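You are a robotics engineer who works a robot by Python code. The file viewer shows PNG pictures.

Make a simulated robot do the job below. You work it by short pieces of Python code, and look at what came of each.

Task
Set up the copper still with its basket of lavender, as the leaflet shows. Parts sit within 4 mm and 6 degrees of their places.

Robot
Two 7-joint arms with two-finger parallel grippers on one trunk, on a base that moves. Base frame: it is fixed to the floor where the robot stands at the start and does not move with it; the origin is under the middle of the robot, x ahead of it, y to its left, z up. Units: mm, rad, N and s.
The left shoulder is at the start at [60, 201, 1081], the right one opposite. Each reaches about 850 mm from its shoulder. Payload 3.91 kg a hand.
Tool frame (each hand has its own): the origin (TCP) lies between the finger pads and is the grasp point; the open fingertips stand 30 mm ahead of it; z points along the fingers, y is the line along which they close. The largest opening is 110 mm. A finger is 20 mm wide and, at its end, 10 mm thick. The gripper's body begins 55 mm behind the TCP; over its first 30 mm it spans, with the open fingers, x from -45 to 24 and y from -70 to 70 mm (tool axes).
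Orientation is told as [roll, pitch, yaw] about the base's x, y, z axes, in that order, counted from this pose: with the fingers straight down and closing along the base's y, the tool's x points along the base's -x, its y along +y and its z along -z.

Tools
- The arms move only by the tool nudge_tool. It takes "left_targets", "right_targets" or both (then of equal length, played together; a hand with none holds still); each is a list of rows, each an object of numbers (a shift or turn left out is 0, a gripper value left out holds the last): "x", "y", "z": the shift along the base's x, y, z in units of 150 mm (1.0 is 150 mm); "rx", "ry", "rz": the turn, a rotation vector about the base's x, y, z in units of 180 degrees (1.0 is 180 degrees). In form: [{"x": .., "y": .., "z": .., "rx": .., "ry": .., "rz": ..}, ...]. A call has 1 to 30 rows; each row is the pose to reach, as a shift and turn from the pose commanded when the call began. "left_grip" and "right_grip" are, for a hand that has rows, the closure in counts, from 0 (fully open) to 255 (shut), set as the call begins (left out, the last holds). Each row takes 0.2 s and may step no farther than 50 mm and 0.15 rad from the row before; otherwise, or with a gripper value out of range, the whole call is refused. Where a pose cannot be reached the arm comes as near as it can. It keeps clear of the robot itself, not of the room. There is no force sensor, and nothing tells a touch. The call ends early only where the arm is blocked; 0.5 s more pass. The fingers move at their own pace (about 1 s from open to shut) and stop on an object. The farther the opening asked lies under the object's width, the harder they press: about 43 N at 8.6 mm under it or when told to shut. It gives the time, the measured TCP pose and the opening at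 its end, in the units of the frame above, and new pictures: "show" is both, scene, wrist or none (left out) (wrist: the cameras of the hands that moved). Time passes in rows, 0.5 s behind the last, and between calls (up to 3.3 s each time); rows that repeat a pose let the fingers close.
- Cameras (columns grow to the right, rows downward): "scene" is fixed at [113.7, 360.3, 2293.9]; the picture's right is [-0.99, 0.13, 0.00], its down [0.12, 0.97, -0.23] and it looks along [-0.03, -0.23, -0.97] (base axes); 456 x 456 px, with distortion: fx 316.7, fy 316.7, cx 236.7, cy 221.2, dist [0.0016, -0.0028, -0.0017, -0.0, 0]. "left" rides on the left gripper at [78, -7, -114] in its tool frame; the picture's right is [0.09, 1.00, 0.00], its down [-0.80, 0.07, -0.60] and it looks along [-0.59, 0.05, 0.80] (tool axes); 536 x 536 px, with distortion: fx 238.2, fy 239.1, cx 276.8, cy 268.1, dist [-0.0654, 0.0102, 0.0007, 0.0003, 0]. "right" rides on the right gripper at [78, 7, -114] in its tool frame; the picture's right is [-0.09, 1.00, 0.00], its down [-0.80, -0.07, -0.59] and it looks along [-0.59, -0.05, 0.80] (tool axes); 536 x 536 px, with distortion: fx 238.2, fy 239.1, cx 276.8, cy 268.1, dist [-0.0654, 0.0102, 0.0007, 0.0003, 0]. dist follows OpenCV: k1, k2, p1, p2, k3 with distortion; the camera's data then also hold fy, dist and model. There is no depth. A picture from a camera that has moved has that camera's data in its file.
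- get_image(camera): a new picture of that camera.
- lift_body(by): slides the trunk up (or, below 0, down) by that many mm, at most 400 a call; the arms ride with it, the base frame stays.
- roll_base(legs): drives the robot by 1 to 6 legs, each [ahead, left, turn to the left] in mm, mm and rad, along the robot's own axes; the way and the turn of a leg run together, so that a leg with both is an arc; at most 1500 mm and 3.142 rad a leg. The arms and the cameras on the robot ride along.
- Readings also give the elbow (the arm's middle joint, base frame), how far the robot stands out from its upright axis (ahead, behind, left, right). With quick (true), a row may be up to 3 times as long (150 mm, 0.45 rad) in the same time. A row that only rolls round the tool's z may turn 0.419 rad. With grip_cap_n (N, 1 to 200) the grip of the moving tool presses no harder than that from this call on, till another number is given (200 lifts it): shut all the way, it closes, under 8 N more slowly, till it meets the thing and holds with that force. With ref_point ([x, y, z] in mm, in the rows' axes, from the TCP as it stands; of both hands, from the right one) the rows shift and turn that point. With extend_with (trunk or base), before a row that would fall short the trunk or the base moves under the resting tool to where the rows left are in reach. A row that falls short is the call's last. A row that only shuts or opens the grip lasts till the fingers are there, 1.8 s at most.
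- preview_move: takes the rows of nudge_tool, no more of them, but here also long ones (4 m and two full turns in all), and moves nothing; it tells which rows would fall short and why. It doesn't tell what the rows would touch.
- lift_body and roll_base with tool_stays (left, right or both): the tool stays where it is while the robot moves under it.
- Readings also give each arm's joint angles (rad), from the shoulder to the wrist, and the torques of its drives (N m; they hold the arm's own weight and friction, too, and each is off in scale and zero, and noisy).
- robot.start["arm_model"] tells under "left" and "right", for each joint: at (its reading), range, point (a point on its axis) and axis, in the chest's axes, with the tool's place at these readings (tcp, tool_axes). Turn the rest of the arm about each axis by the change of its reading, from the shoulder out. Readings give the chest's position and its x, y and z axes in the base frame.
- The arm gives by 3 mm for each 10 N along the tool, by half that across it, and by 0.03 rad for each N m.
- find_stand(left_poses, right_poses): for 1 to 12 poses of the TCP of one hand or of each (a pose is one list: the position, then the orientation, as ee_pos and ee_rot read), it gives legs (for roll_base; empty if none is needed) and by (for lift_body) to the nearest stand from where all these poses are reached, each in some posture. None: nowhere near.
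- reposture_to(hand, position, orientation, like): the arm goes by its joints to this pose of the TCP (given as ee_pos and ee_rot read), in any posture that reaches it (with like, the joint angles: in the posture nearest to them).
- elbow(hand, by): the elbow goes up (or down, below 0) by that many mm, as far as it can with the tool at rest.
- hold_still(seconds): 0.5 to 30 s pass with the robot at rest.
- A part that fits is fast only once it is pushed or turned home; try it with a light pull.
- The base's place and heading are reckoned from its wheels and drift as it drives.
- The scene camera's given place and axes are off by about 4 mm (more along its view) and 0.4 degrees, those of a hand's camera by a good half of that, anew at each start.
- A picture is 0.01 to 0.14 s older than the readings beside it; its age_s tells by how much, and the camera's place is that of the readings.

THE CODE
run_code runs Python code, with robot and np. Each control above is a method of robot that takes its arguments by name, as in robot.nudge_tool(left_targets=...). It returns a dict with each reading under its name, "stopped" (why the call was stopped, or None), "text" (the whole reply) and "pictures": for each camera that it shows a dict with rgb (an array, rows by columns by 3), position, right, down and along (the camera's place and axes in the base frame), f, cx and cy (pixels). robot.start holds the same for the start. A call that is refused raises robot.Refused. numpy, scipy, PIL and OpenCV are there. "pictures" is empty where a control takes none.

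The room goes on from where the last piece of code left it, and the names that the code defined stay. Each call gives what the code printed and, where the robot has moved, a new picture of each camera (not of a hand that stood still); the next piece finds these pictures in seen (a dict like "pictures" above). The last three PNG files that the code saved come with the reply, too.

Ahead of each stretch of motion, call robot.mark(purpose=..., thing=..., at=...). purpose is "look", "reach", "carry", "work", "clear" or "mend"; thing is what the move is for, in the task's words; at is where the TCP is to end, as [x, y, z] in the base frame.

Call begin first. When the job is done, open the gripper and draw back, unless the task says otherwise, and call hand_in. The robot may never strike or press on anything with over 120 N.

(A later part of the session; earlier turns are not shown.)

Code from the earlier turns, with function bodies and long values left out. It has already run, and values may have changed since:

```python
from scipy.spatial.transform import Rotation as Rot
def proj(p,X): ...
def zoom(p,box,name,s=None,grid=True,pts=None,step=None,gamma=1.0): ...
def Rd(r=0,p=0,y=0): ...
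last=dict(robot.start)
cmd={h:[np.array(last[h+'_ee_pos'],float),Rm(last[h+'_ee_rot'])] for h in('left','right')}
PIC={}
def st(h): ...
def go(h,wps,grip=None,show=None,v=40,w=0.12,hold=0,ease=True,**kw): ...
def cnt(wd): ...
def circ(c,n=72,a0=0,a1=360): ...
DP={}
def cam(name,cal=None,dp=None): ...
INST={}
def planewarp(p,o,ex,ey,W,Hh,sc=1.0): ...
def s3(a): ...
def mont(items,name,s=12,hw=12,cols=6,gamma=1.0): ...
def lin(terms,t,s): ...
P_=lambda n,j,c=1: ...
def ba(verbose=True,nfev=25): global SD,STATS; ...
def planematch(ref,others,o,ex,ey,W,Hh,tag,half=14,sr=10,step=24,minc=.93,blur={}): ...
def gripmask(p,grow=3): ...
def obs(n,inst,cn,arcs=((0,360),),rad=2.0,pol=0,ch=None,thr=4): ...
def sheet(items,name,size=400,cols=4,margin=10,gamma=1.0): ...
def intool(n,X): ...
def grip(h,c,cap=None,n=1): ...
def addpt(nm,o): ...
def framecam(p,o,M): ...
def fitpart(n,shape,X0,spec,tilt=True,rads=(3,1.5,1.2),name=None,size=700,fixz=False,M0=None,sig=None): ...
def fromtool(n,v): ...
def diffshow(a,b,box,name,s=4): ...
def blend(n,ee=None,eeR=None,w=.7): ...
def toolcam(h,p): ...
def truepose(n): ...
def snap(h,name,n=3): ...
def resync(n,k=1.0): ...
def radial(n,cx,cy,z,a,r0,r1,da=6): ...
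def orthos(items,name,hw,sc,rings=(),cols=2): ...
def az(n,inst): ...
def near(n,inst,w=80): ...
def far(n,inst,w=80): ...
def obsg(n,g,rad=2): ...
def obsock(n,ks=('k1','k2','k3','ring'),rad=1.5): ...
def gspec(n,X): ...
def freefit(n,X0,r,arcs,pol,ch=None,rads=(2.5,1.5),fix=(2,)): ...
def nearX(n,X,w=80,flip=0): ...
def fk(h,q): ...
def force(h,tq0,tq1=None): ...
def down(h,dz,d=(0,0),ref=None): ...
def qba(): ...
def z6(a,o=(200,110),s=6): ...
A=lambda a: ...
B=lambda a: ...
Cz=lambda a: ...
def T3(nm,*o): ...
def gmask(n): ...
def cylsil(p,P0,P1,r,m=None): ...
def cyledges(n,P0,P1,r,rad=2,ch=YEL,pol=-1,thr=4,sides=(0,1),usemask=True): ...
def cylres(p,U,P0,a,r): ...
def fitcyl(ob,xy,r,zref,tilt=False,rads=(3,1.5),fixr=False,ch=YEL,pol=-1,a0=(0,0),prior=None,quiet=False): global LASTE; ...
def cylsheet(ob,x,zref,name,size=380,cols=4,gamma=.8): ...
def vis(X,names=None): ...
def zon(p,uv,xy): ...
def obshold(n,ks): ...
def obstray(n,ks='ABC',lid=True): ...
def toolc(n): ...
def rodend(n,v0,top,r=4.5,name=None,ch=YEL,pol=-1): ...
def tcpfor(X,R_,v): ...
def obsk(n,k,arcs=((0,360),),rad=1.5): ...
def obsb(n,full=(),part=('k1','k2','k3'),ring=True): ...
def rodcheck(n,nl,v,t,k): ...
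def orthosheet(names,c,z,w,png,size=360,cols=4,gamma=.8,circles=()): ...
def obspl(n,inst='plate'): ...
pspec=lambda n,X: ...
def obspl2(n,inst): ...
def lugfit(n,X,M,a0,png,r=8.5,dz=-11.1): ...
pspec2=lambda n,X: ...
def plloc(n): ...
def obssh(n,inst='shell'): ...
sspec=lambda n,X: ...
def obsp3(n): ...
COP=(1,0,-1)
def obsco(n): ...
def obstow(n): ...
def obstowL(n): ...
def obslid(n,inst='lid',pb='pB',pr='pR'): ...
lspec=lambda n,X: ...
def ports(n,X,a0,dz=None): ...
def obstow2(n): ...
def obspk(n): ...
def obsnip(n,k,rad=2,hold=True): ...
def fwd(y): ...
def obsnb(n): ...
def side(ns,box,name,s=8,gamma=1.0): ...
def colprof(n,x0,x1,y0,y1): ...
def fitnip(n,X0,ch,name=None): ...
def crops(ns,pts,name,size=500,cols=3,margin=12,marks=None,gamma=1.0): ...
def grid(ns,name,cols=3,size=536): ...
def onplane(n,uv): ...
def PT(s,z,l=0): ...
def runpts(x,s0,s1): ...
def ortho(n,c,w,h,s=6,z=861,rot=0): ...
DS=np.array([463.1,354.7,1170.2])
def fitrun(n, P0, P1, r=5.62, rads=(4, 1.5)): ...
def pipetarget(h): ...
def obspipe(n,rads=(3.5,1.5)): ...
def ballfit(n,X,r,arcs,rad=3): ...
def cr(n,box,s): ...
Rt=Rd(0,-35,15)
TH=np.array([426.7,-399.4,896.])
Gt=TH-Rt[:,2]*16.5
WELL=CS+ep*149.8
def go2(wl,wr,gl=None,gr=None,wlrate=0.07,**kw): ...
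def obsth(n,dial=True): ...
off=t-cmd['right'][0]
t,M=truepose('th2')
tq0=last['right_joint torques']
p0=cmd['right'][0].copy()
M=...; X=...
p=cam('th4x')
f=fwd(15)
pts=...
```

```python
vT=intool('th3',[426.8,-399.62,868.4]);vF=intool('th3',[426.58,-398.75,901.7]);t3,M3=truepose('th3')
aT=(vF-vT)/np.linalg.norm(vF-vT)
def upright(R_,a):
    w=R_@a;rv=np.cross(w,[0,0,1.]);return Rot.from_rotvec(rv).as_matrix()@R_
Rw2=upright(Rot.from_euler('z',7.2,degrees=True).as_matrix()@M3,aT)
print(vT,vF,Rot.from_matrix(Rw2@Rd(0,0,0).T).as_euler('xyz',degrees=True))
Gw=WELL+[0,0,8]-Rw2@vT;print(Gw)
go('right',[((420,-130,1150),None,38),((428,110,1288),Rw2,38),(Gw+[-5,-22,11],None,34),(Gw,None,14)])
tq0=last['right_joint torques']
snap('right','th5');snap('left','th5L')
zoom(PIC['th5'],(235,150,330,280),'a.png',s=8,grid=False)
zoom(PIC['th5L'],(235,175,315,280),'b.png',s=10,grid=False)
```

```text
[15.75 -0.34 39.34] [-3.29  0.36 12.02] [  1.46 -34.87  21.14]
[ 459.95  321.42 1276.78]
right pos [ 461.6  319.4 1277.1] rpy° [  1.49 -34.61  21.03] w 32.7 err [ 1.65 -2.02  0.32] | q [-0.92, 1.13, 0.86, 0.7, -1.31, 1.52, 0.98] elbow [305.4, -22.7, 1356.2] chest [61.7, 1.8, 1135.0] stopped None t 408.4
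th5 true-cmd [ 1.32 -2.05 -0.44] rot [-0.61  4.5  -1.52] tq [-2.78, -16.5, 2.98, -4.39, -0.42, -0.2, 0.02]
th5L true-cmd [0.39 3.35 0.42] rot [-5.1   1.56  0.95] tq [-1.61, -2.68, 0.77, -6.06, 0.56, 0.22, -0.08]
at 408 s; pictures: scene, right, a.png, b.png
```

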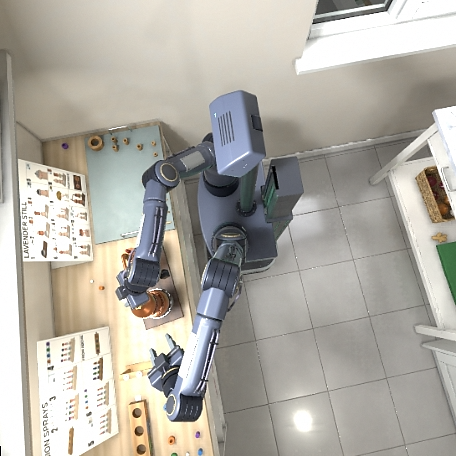

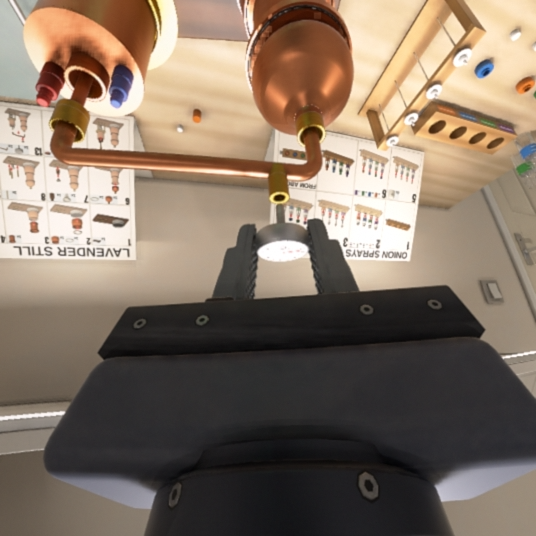

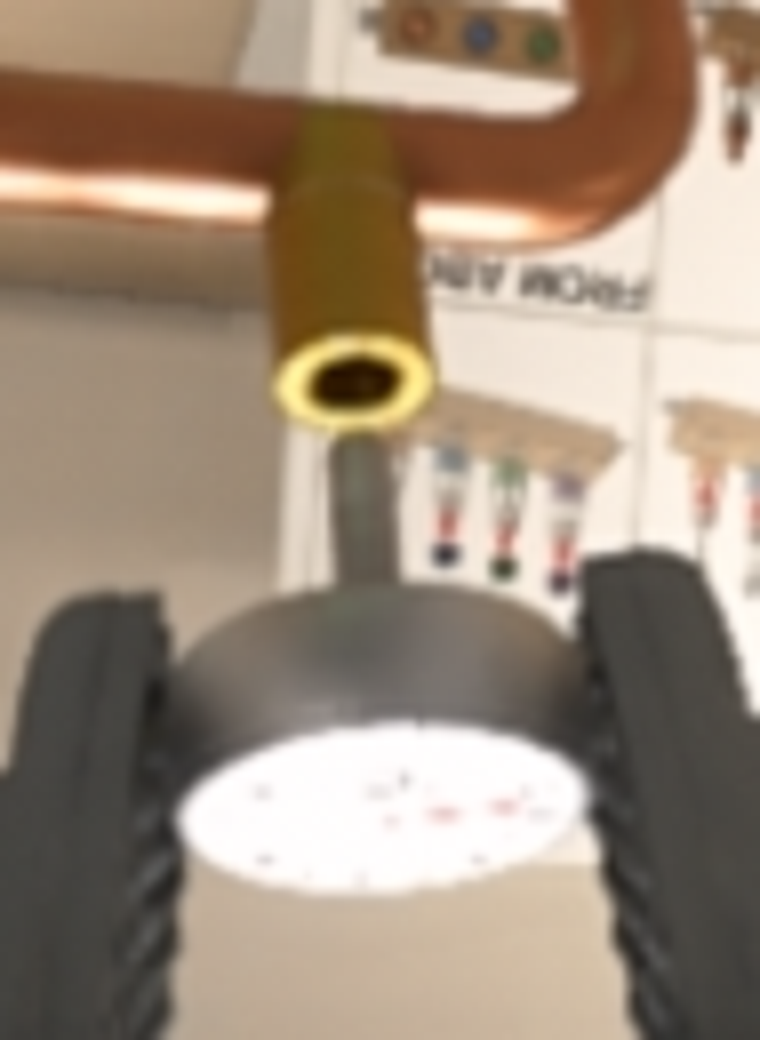

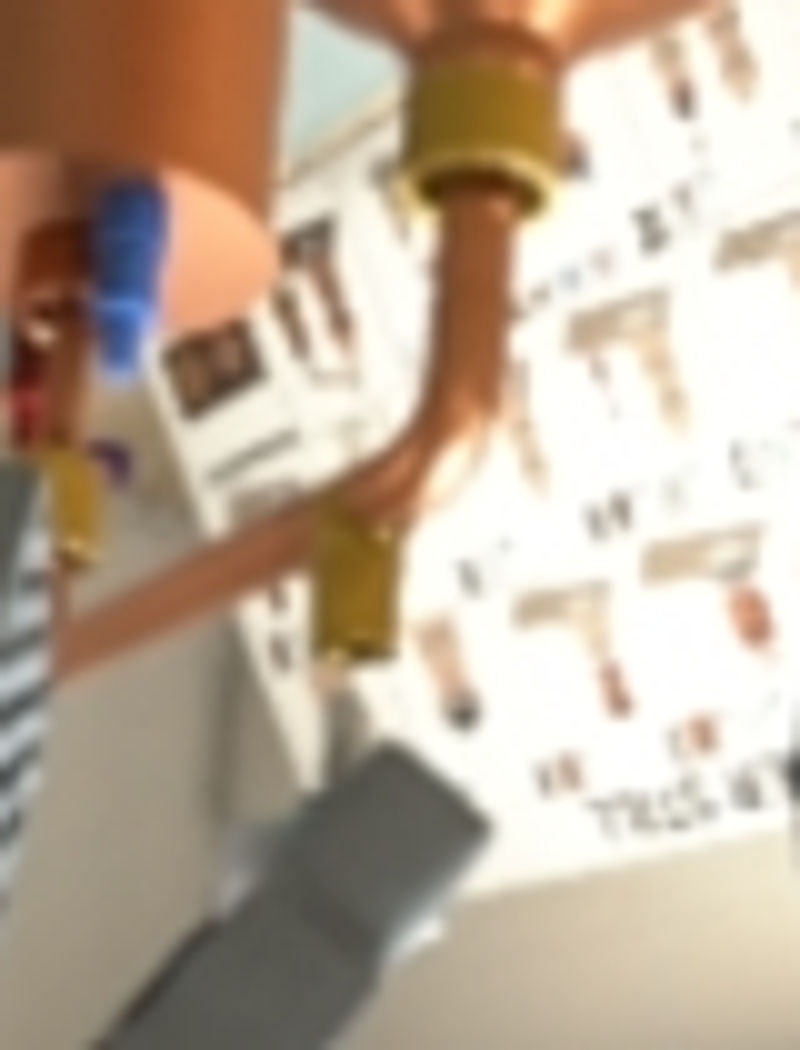

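```python
def locR(n):
    for rad in(3,1.5):
        obs(n,'dsp','out',arcs=near(n,'dsp',70),pol=-1,rad=rad)
        obs(n,'colH','top',arcs=((az(n,'colH')-50,az(n,'colH')+50),),pol=-1,rad=rad)
        obs(n,'tw2','in',pol=1,rad=rad);obs(n,'tw2','out',arcs=near(n,'tw2',70),pol=-1,rad=rad)
        qba()
INST['tw2']=['well',WELL.copy()]
X,M=fitpart('th5','well',WELL,{'in':(1,None,None)},tilt=False,fixz=True,rads=(4,2,1.5))
print('tip',fromtool('th5',vT),'face',fromtool('th5',vF))
xw=fitcyl([('th5',1214,1226)],X[:2],7,1227,prior=1.)
tip=fromtool('th5',vT)
xs=fitcyl([('th5',tip[2]+2,tip[2]+11)],tip[:2],3,tip[2],ch=(1,1,1),pol=1,prior=1.,rads=(2,1.5))
print('left cam')
xwl=fitcyl([('th5L',1214,1225)],X[:2],7,1227,prior=.3,ch=(1,1,1),pol=1)
xsl=fitcyl([('th5L',tip[2]+2,tip[2]+8)],tip[:2],3,tip[2],ch=(1,1,1),pol=1,prior=.3,rads=(2,1.5))
p=cam('th5L');print(p['position'])
pts=np.vstack([circ(np.array([*X,7.]),30),circ(np.array([*tip,3.]),12),circ(np.array([*(tip+[0,0,8]),3.]),12),circ(np.array([*DS,11.3]),30)])
zoom(p,(255,215,290,260),'a.png',s=20,grid=False,pts=np.vstack([proj(p,pts)]))
zoom(cam('th5'),(260,180,300,230),'b.png',s=18,grid=False,pts=proj(cam('th5'),pts))
print(PIC['th5L']['rgb'][240:252,262:276].mean(2).round().astype(int))
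```

```text
th5 well world [ 470.44  324.11 1227.5 ] tool [19.3  -0.1  46.03] axis [   0.    0. 1000.] med 0.02 {'in': 12}
tip [ 469.77  323.4  1235.02] face [ 469.92  323.42 1268.33]
cyl xy [470.42 324.15] tilt/100 [ 0. -0.] r 6.49 sd [0.28 0.14 0.   0.   0.23] n [10] med 0.06
cyl xy [469.74 323.5 ] tilt/100 [ 0. -0.] r 2.8 sd [0.29 0.13 0.   0.   0.22] n [10] med 0.09
left cam
cyl xy [468.76 323.56] tilt/100 [0. 0.] r 6.49 sd [0.94 1.28 0.   0.   0.47] n [9] med 0.04
cyl xy [469.06 322.96] tilt/100 [0. 0.] r 3.15 sd [0.76 1.03 0.   0.   0.49] n [10] med 0.15
[ 274.42  593.68 1336.94]
[[147 142 200 187 128 121 141 117  79  74  94 113 166 240]
 [174 150 192 192 162 152 148 132 138 157 175 188 221 248]
 [202 197 214 204 174 164 160 164 202 234 239 239 247 251]
 [216 226 229 213 177 163 159 164 202 239 247 247 245 249]
 [211 227 230 223 193 156 137 136 165 221 244 245 240 247]
 [190 220 228 228 205 156 124 123 142 192 237 245 243 246]
 [171 213 227 228 212 161 123 121 132 167 221 244 246 243]
 [152 201 222 228 213 164 121 118 132 162 210 239 243 242]
 [140 179 215 227 214 163 114 109 128 156 188 195 211 231]
 [134 161 207 223 211 158 106 103 124 139 140 122 136 172]
 [133 150 192 216 204 148  98 100 117 113  97  82  85 107]
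 [134 141 173 209 193 133  94  96  99  90  82  82  83  84]]
at 408 s; pictures: a.png, b.png
```

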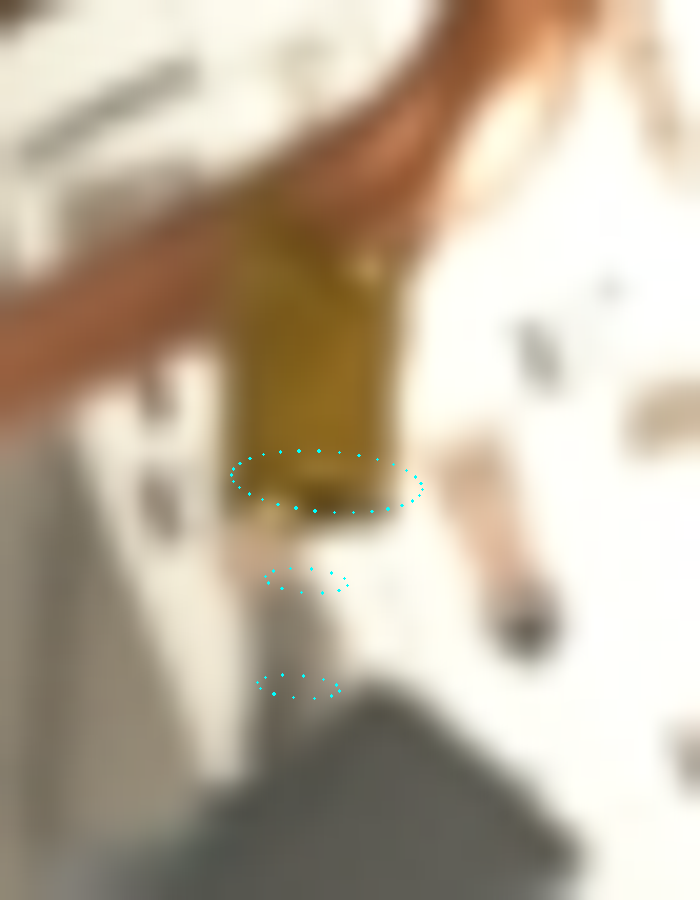

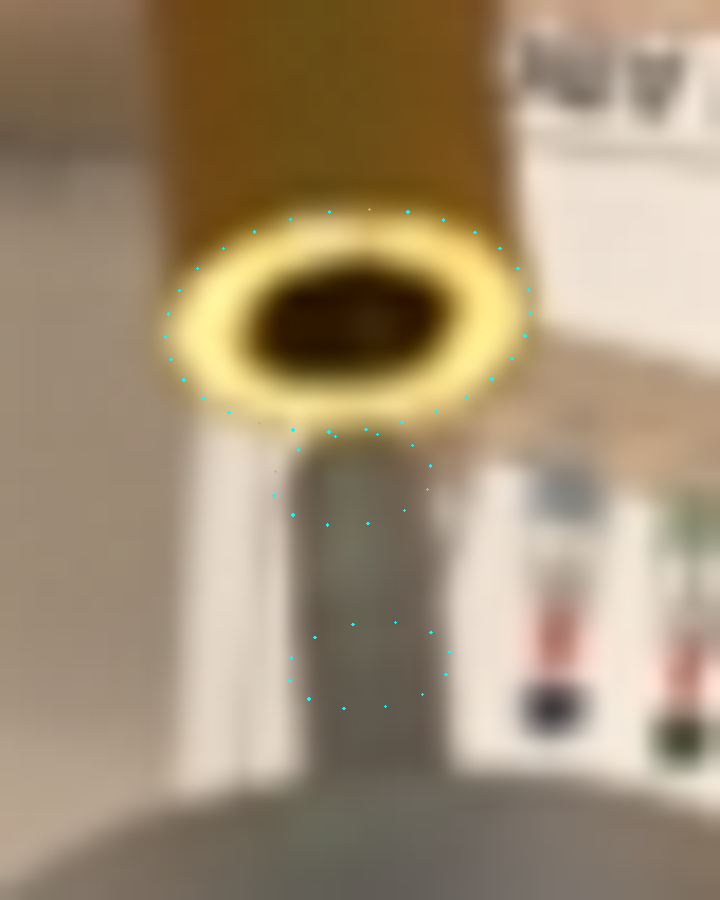

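```python
def chk(n):
    snap('right',n);snap('left',n+'L')
    tip=fromtool(n,vT)
    X,M=fitpart(n,'well',[470.3,324,1227.5],{'out':(-1,near(n,'tw2',100),None)},tilt=False,fixz=True,rads=(4,2,1.5))
    xw=fitcyl([(n,1214,1226)],X[:2],7,1227,prior=1.,quiet=True)
    xwl=fitcyl([(n+'L',1214,1225)],X[:2],7,1227,prior=.3,ch=(1,1,1),pol=1,quiet=True)
    print('tip',tip,'well',X,xw[:2],'left: well-tip along',(xwl[:2]-tip[:2])@[.81,.586])
    side([n],(255,175,310,240),'a.png',s=12);side([n+'L'],(250,205,295,260),'b.png',s=14)
down('right',5.5,(.2,.4),ref=tq0)
chk('th6')
```

```text
right pos [ 462.3  321.5 1270.8] rpy° [  1.43 -34.78  21.08] w 32.7 err [ 2.15 -0.32 -0.48] | q [-0.91, 1.13, 0.85, 0.72, -1.31, 1.5, 0.99] elbow [304.0, -26.2, 1352.3] chest [61.8, 1.9, 1135.0] stopped None t 408.9
moved -6.3
force on tool ~ [ 0.1 -0.4 -1.1] moment [ 0.08 -0.07  0.06]
th6 true-cmd [ 1.31 -0.63 -0.91] rot [-0.68  2.5  -1.24] tq [-3.13, -16.95, 2.97, -4.69, -0.44, -0.23, 0.04]
th6L true-cmd [0.59 3.45 0.32] rot [-5.13  1.58  0.95] tq [-1.62, -2.42, 0.58, -6.11, 0.57, 0.24, -0.06]
th6 well world [ 471.75  325.95 1227.5 ] tool [15.11 -0.33 41.69] axis [  -0.   -0. 1000.] med 0.22 {'out': 12}
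tip [ 470.04  325.21 1229.06] well [ 471.75  325.95 1227.5 ] [471.74 325.98] left: well-tip along -1.7773264419470964
at 409 s; pictures: scene, right, a.png, b.png
```

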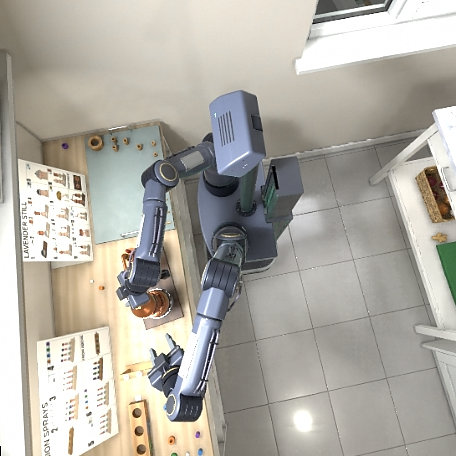

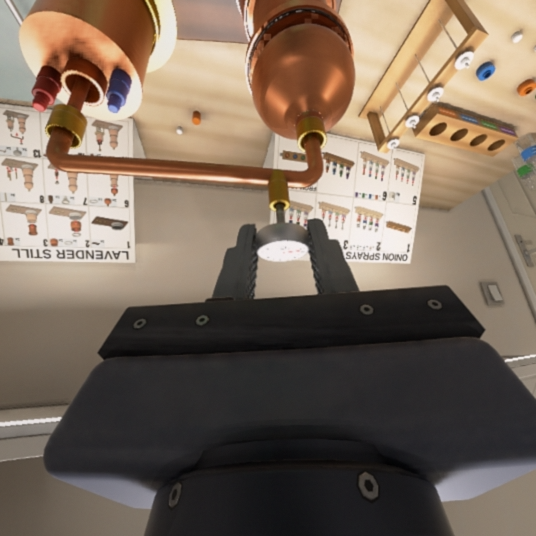

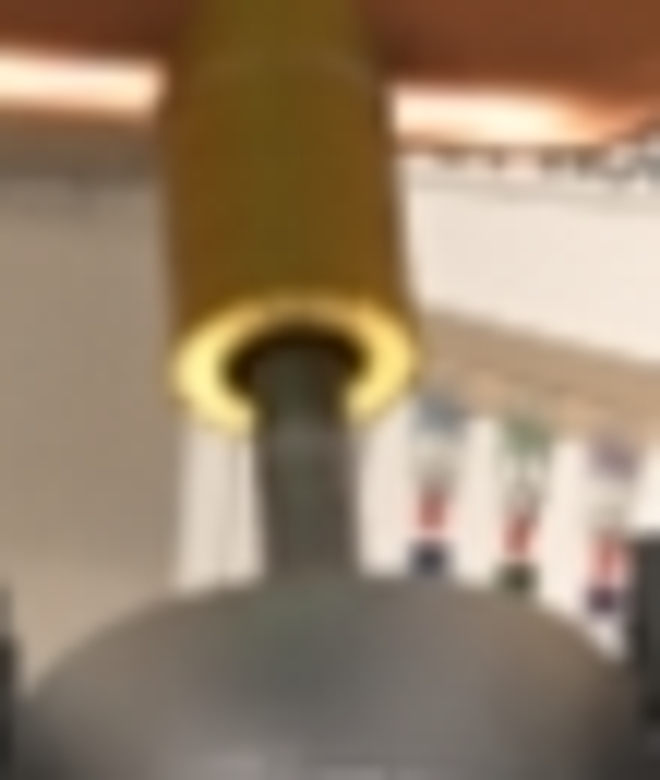

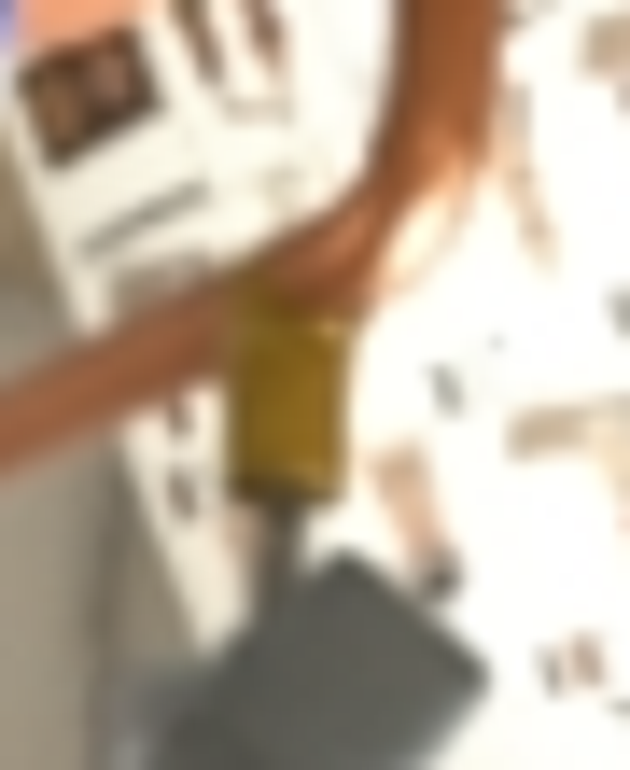

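```python
robot.mark(purpose="work",thing="thermometer: press home in the thermowell",at=[461,321,1248])
tq0=last['right_joint torques']
go('right',[(cmd['right'][0]+[0,0,-12],None,4)],ease=False);f=force('right',tq0)
if abs(f[2])<4 and last['right_ee_pos'][2]-cmd['right'][0][2]<2:
    go('right',[(cmd['right'][0]+[0,0,-12],None,4)],ease=False);f=force('right',tq0)
snap('right','th7');snap('left','th7L')
print(fromtool('th7',vT))
side(['th6','th7'],(245,175,325,270),'a.png',s=9);side(['th6L','th7L'],(245,195,305,265),'b.png',s=12)
```

```text
right pos [ 461.   321.  1259.8] rpy° [  1.49 -34.78  20.91] w 32.7 err [ 0.85 -0.82  0.52] | q [-0.89, 1.13, 0.85, 0.76, -1.31, 1.48, 1.02] elbow [311.9, -26.7, 1353.7] chest [61.6, 1.6, 1135.1] stopped None t 409.8
force on tool ~ [0.2 0.3 4.9] moment [-0.2   0.11 -0.08]
th7 true-cmd [ 0.32 -0.92  0.5 ] rot [ 0.1   1.64 -2.79] tq [-2.53, -14.42, 2.52, -3.39, -0.01, -0.1, 0.06]
th7L true-cmd [0.36 3.22 0.49] rot [-5.07  1.48  0.96] tq [-1.05, -1.96, 0.62, -6.02, 0.65, 0.25, -0.13]
[ 469.1   324.94 1218.48]
at 410 s; pictures: scene, right, a.png, b.png
```

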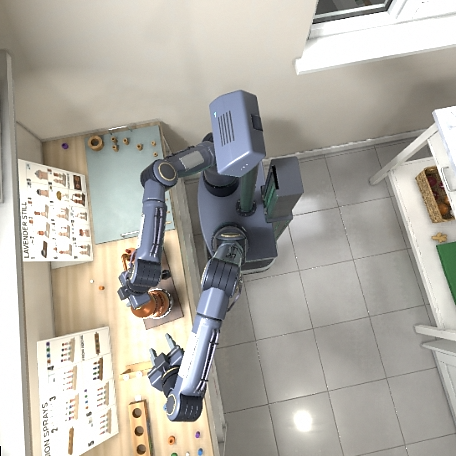

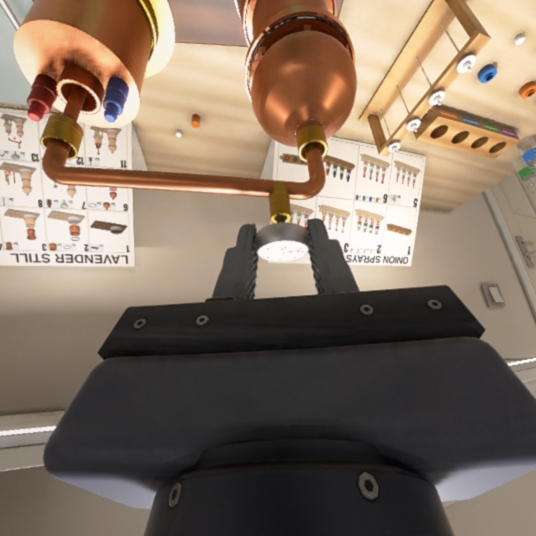

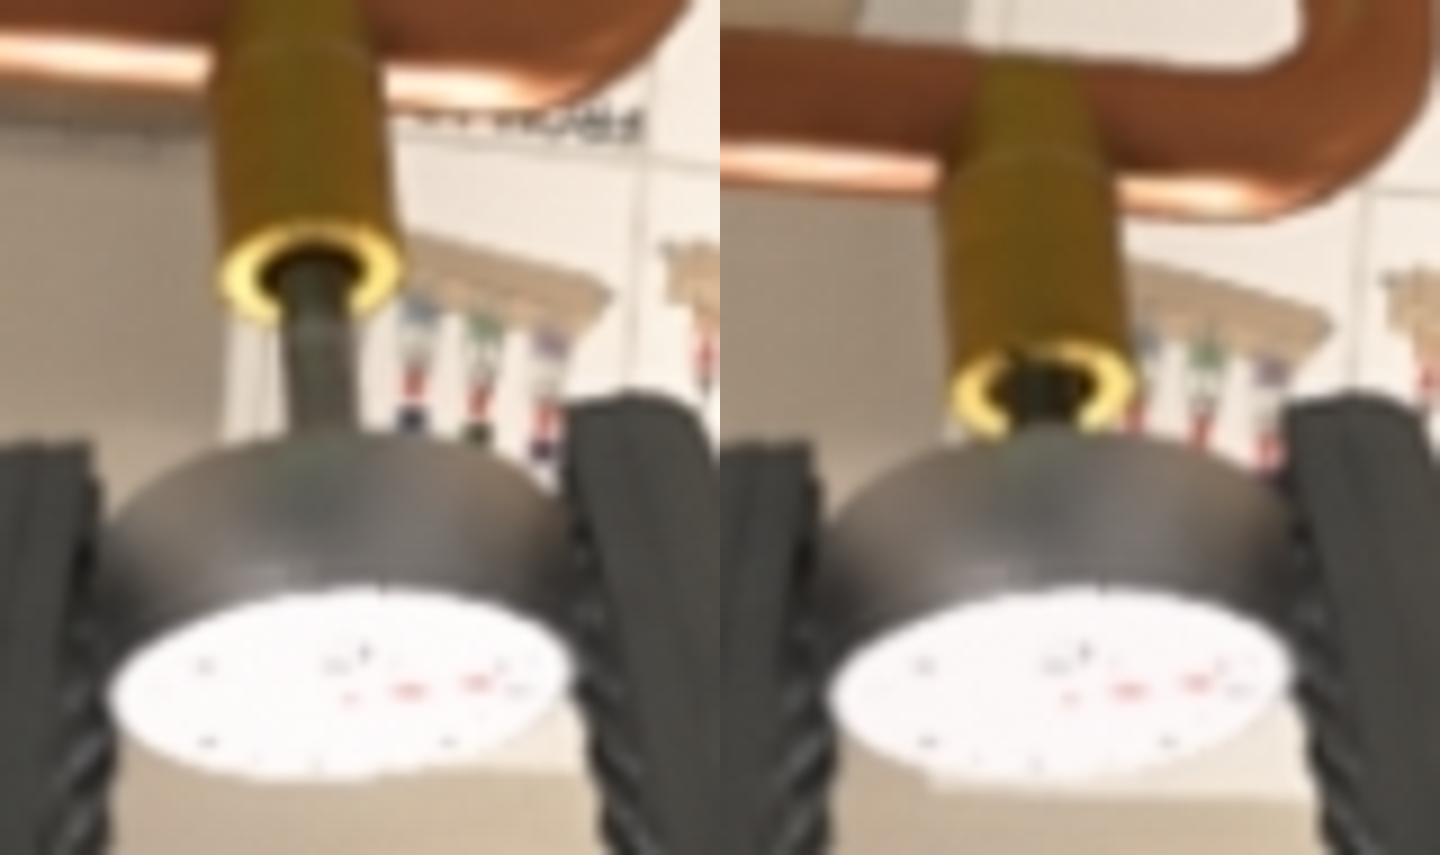

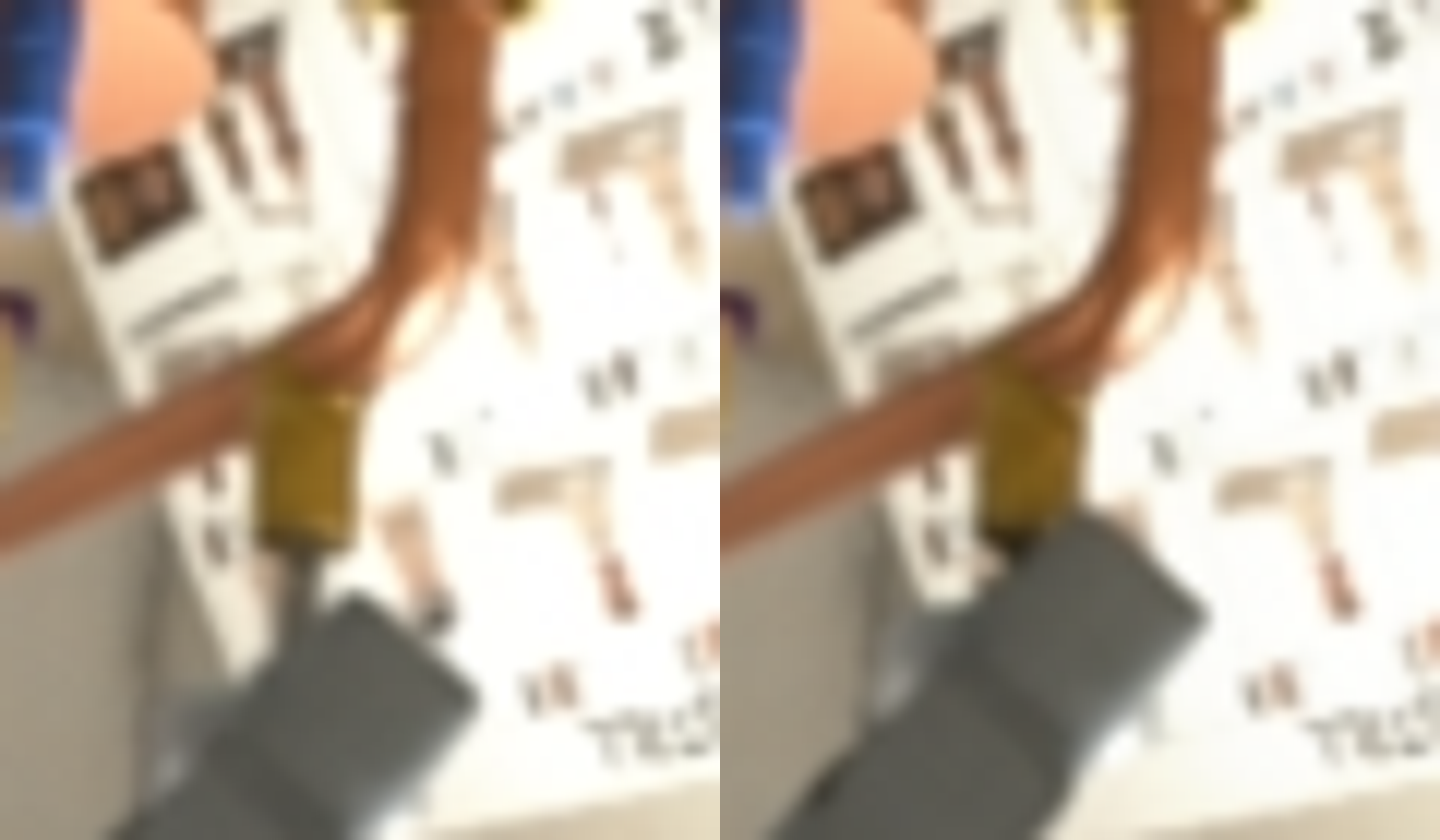

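```python
go('right',[(cmd['right'][0]+[.3,0,-7],None,3.5)],ease=False);f=force('right',tq0)
if f[2]<8 and last['right_ee_pos'][2]-cmd['right'][0][2]<3:
    go('right',[(cmd['right'][0]+[.3,0,-7],None,3.5)],ease=False);f=force('right',tq0)
snap('right','th8');snap('left','th8L')
print(fromtool('th8',vT))
side(['th7','th8'],(245,175,325,270),'a.png',s=9);side(['th7L','th8L'],(245,195,305,265),'b.png',s=12)
```

```text
right pos [ 462.   321.  1254.1] rpy° [  1.55 -35.01  20.97] w 32.7 err [ 1.55 -0.82  1.82] | q [-0.87, 1.14, 0.88, 0.78, -1.34, 1.48, 1.03] elbow [317.0, -29.5, 1351.3] chest [61.4, 1.6, 1134.6] stopped None t 410.7
force on tool ~ [-0.1  0.1  7.3] moment [-0.04  0.18  0.02]
right pos [ 461.   322.2 1253.1] rpy° [  1.49 -35.47  21.08] w 33.1 err [0.25 0.38 7.82] | q [-0.87, 1.13, 0.88, 0.8, -1.35, 1.47, 1.05] elbow [317.4, -30.8, 1349.9] chest [61.0, 1.5, 1135.1] stopped None t 411.5
force on tool ~ [-0.1  2.  16.3] moment [-0.28  0.25 -0.11]
th8 true-cmd [ 0.13 -0.26  7.84] rot [ 4.34 -9.12 -0.67] tq [-0.43, -7.92, 0.93, -0.8, 0.89, 0.84, 0.05]
th8L true-cmd [-0.13  2.9  -0.18] rot [-5.06  0.67  0.17] tq [-0.95, -1.91, 0.46, -6.01, 0.7, 0.31, -0.14]
[ 469.95  325.8  1211.94]
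at 412 s; pictures: scene, right, a.png, b.png
```

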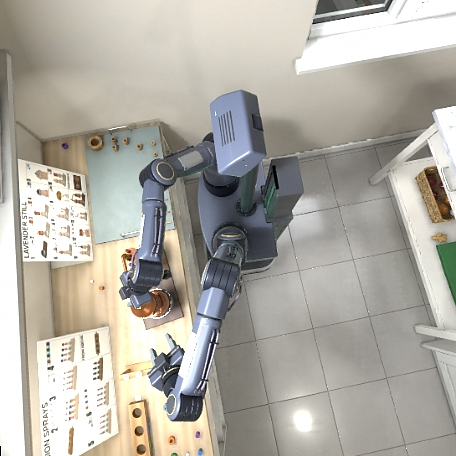

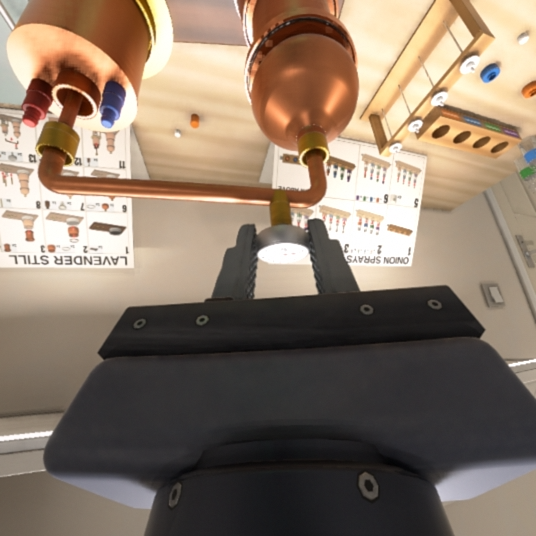

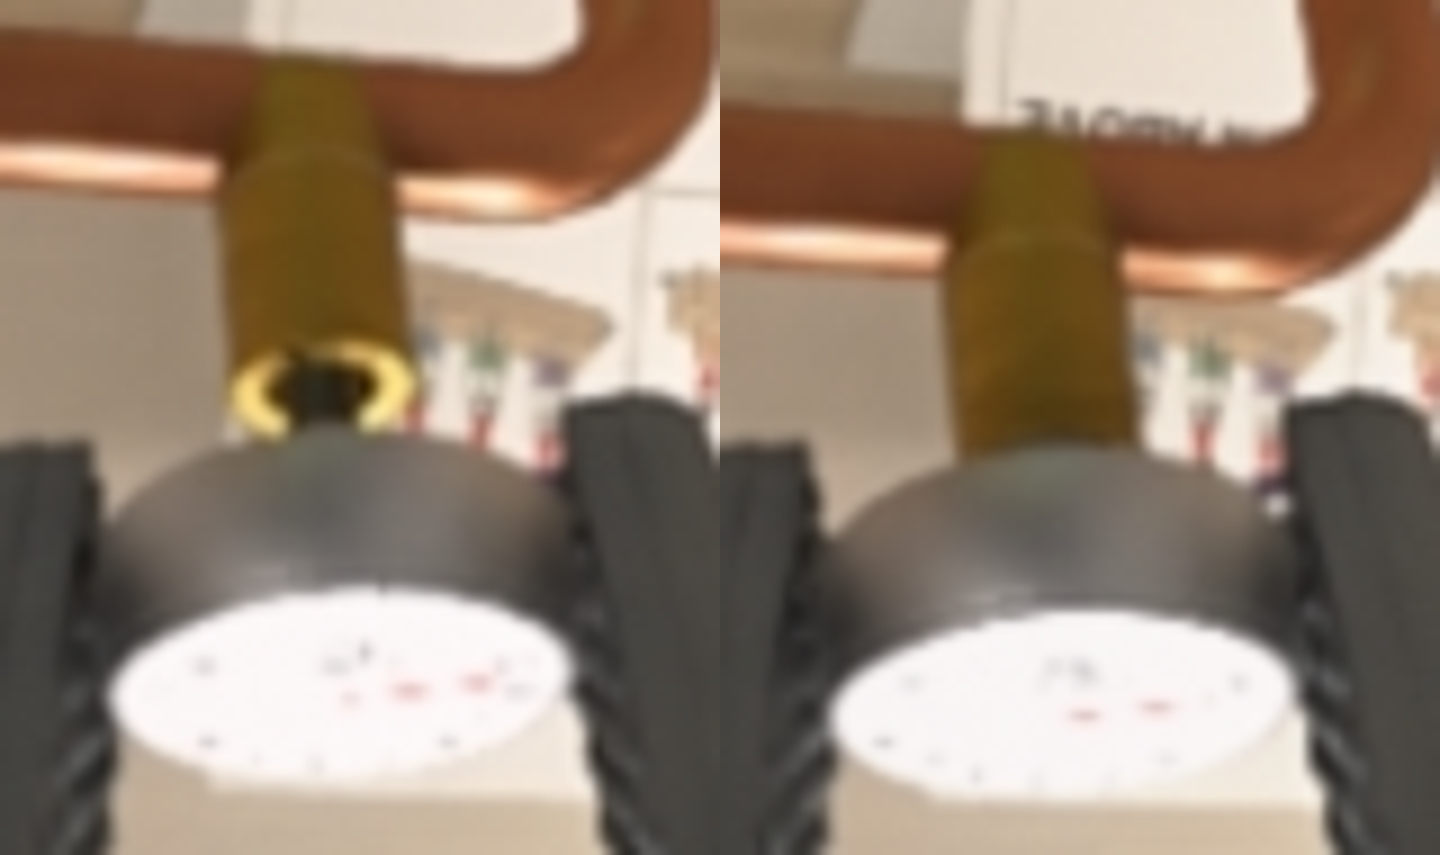

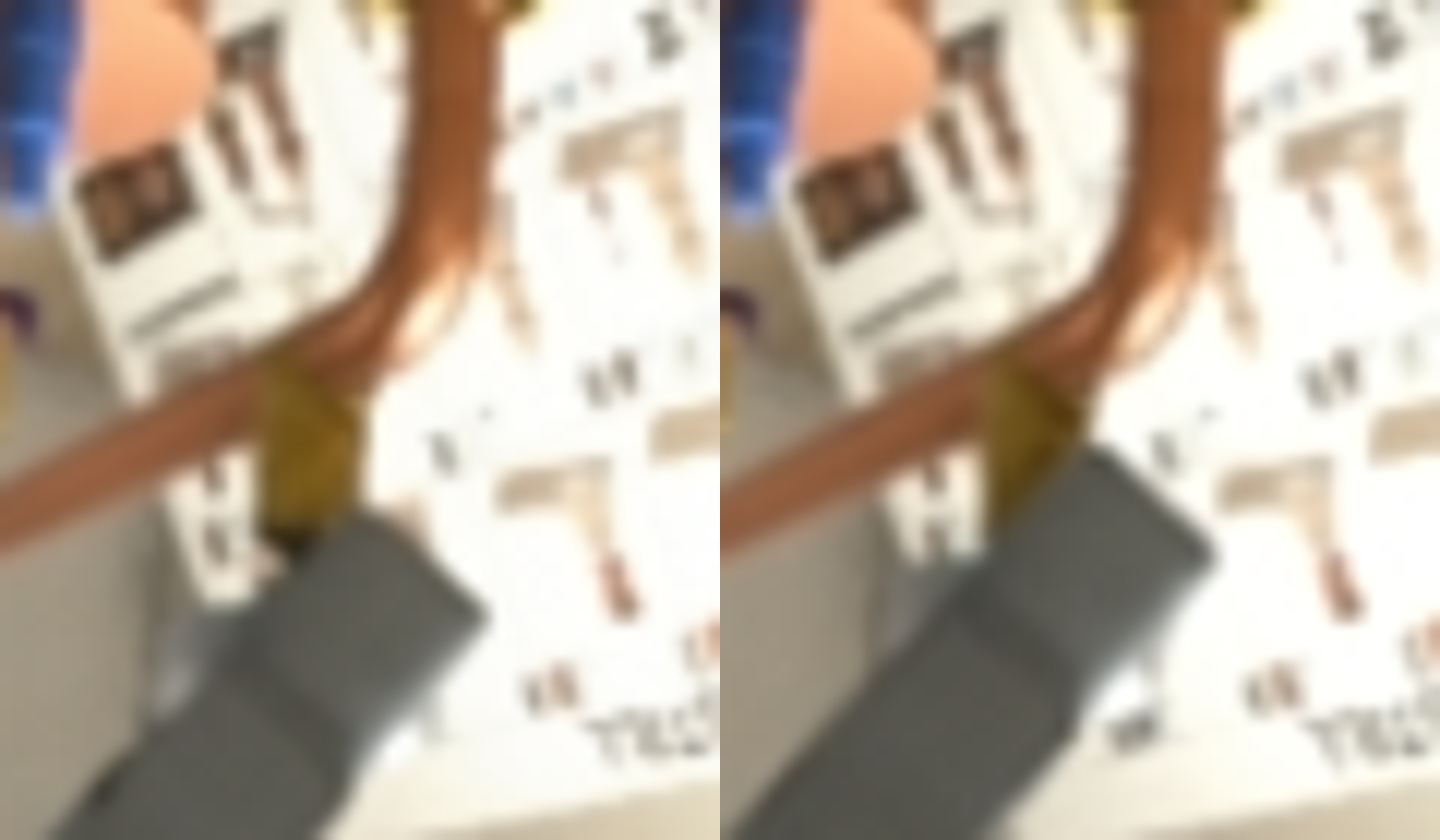

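```python
robot.mark(purpose="work",thing="thermometer: light pull to check",at=[461,321,1256])
down('right',-11,(-.6,0),ref=tq0)
snap('right','th9');snap('left','th9L')
print(fromtool('th9',vT))
side(['th8','th9'],(245,145,335,270),'a.png',s=8);diffshow('th7L','th9L',(225,150,325,265),'b.png',s=8);side(['th7L','th9L'],(245,175,305,265),'c.png',s=10)
```

```text
right pos [ 461.   320.9 1255.1] rpy° [  1.15 -34.78  21.31] w 32.6 err [ 0.85 -0.92 -1.18] | q [-0.88, 1.14, 0.87, 0.78, -1.33, 1.48, 1.03] elbow [315.1, -27.4, 1349.9] chest [61.6, 2.3, 1135.3] stopped None t 412.3
moved 2.0
force on tool ~ [1.  1.  0.1] moment [-0.22  0.2  -0.06]
th9 true-cmd [ 0.5  -1.44 -1.71] rot [-4.45  0.43 -0.2 ] tq [-3.1, -17.3, 3.61, -4.36, -0.5, -0.28, 0.07]
th9L true-cmd [ 0.26  3.15 -1.09] rot [-5.69  0.68  0.7 ] tq [-1.76, -2.67, 0.4, -5.94, 0.52, 0.15, -0.05]
[ 469.31  324.26 1213.27]
at 412 s; pictures: scene, a.png, b.png, c.png
```

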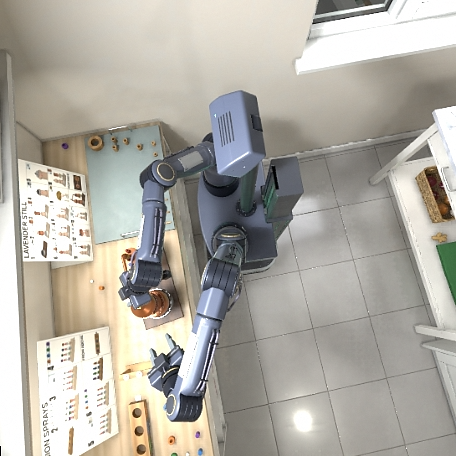

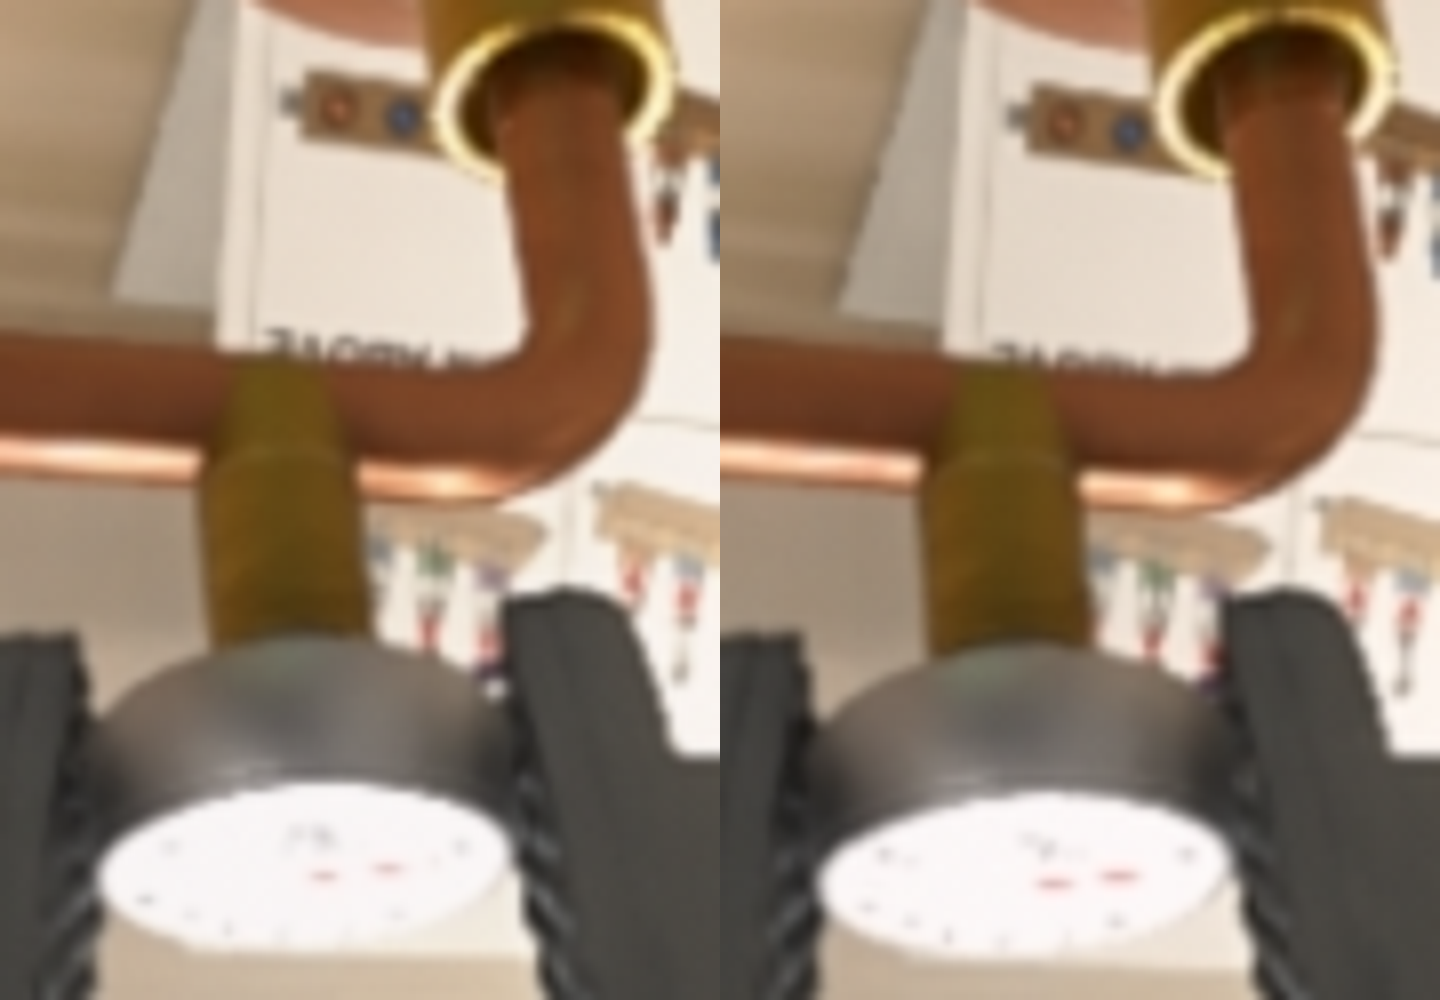

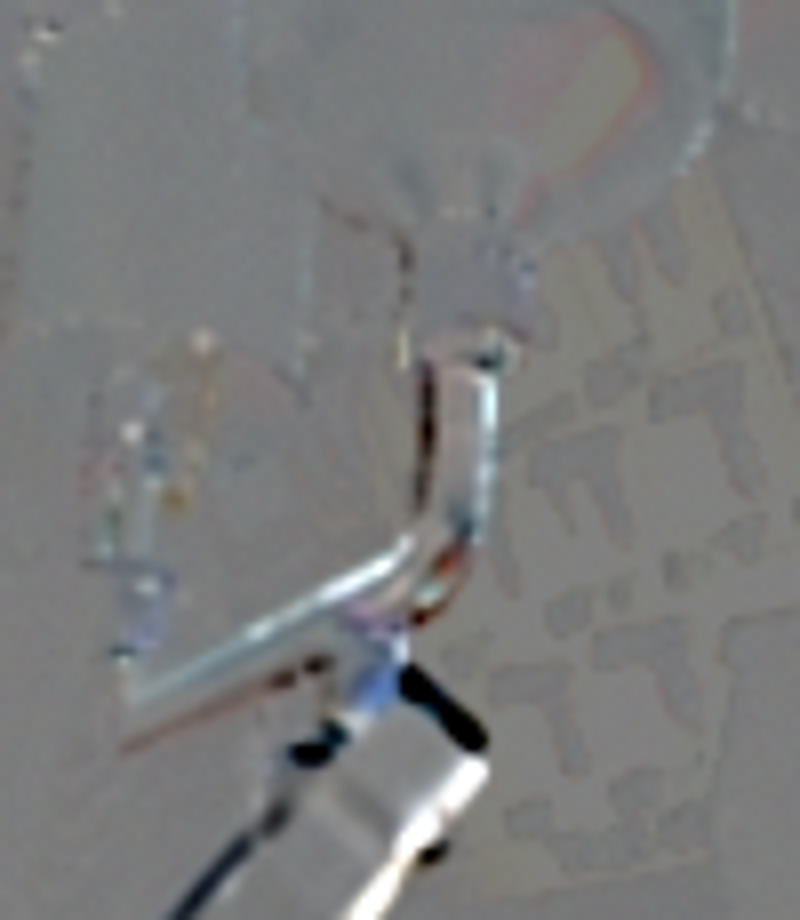

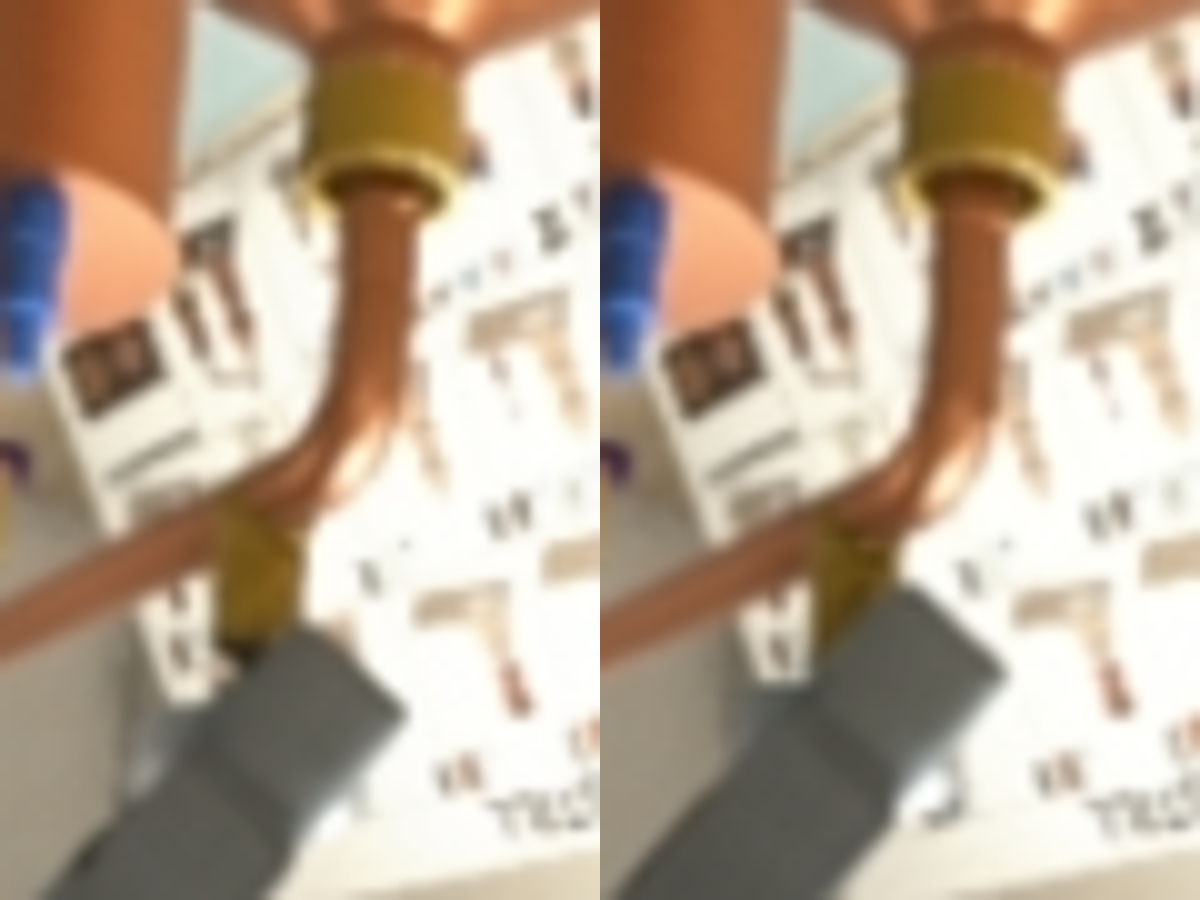

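```python
robot.mark(purpose="clear",thing="thermometer: set back and let go",at=[461,321,1252])
down('right',7,(.4,.3),ref=tq0)
snap('left','th10L')
grip('right',cnt(56),cap=30)
snap('right','th11');snap('left','th11L')
side(['th8','th11'],(235,135,345,280),'a.png',s=7);diffshow('th5L','th11L',(225,150,325,265),'b.png',s=8)
```

```text
right pos [ 461.7  321.1 1253.4] rpy° [  1.38 -35.18  21.14] w 32.6 err [ 1.15 -1.02  4.12] | q [-0.88, 1.14, 0.87, 0.79, -1.34, 1.47, 1.04] elbow [315.9, -30.0, 1350.1] chest [61.1, 2.0, 1135.7] stopped None t 413.0
moved -1.7
force on tool ~ [0.4 0.1 8.2] moment [-0.18  0.18  0.04]
th10L true-cmd [-0.    2.48 -0.92] rot [-5.73  0.63  0.68] tq [-1.04, -1.77, 0.51, -5.91, 0.7, 0.17, -0.13]
right pos [ 463.1  321.3 1249.2] rpy° [  1.26 -35.01  21.08] w 55.5 err [ 2.55 -0.82 -0.08] | q [-0.87, 1.14, 0.87, 0.8, -1.34, 1.47, 1.05] elbow [317.6, -29.2, 1348.8] chest [61.6, 2.4, 1135.4] stopped None t 414.0
th11 true-cmd [ 1.68 -1.27 -0.61] rot [-1.49 -3.   -2.77] tq [-3.46, -15.98, 3.18, -4.81, -0.5, -0.15, 0.0]
th11L true-cmd [ 0.46  2.62 -1.02] rot [-5.49  0.9   0.65] tq [-1.32, -2.0, 0.52, -6.09, 0.61, 0.2, -0.12]
at 414 s; pictures: scene, right, a.png, b.png
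```

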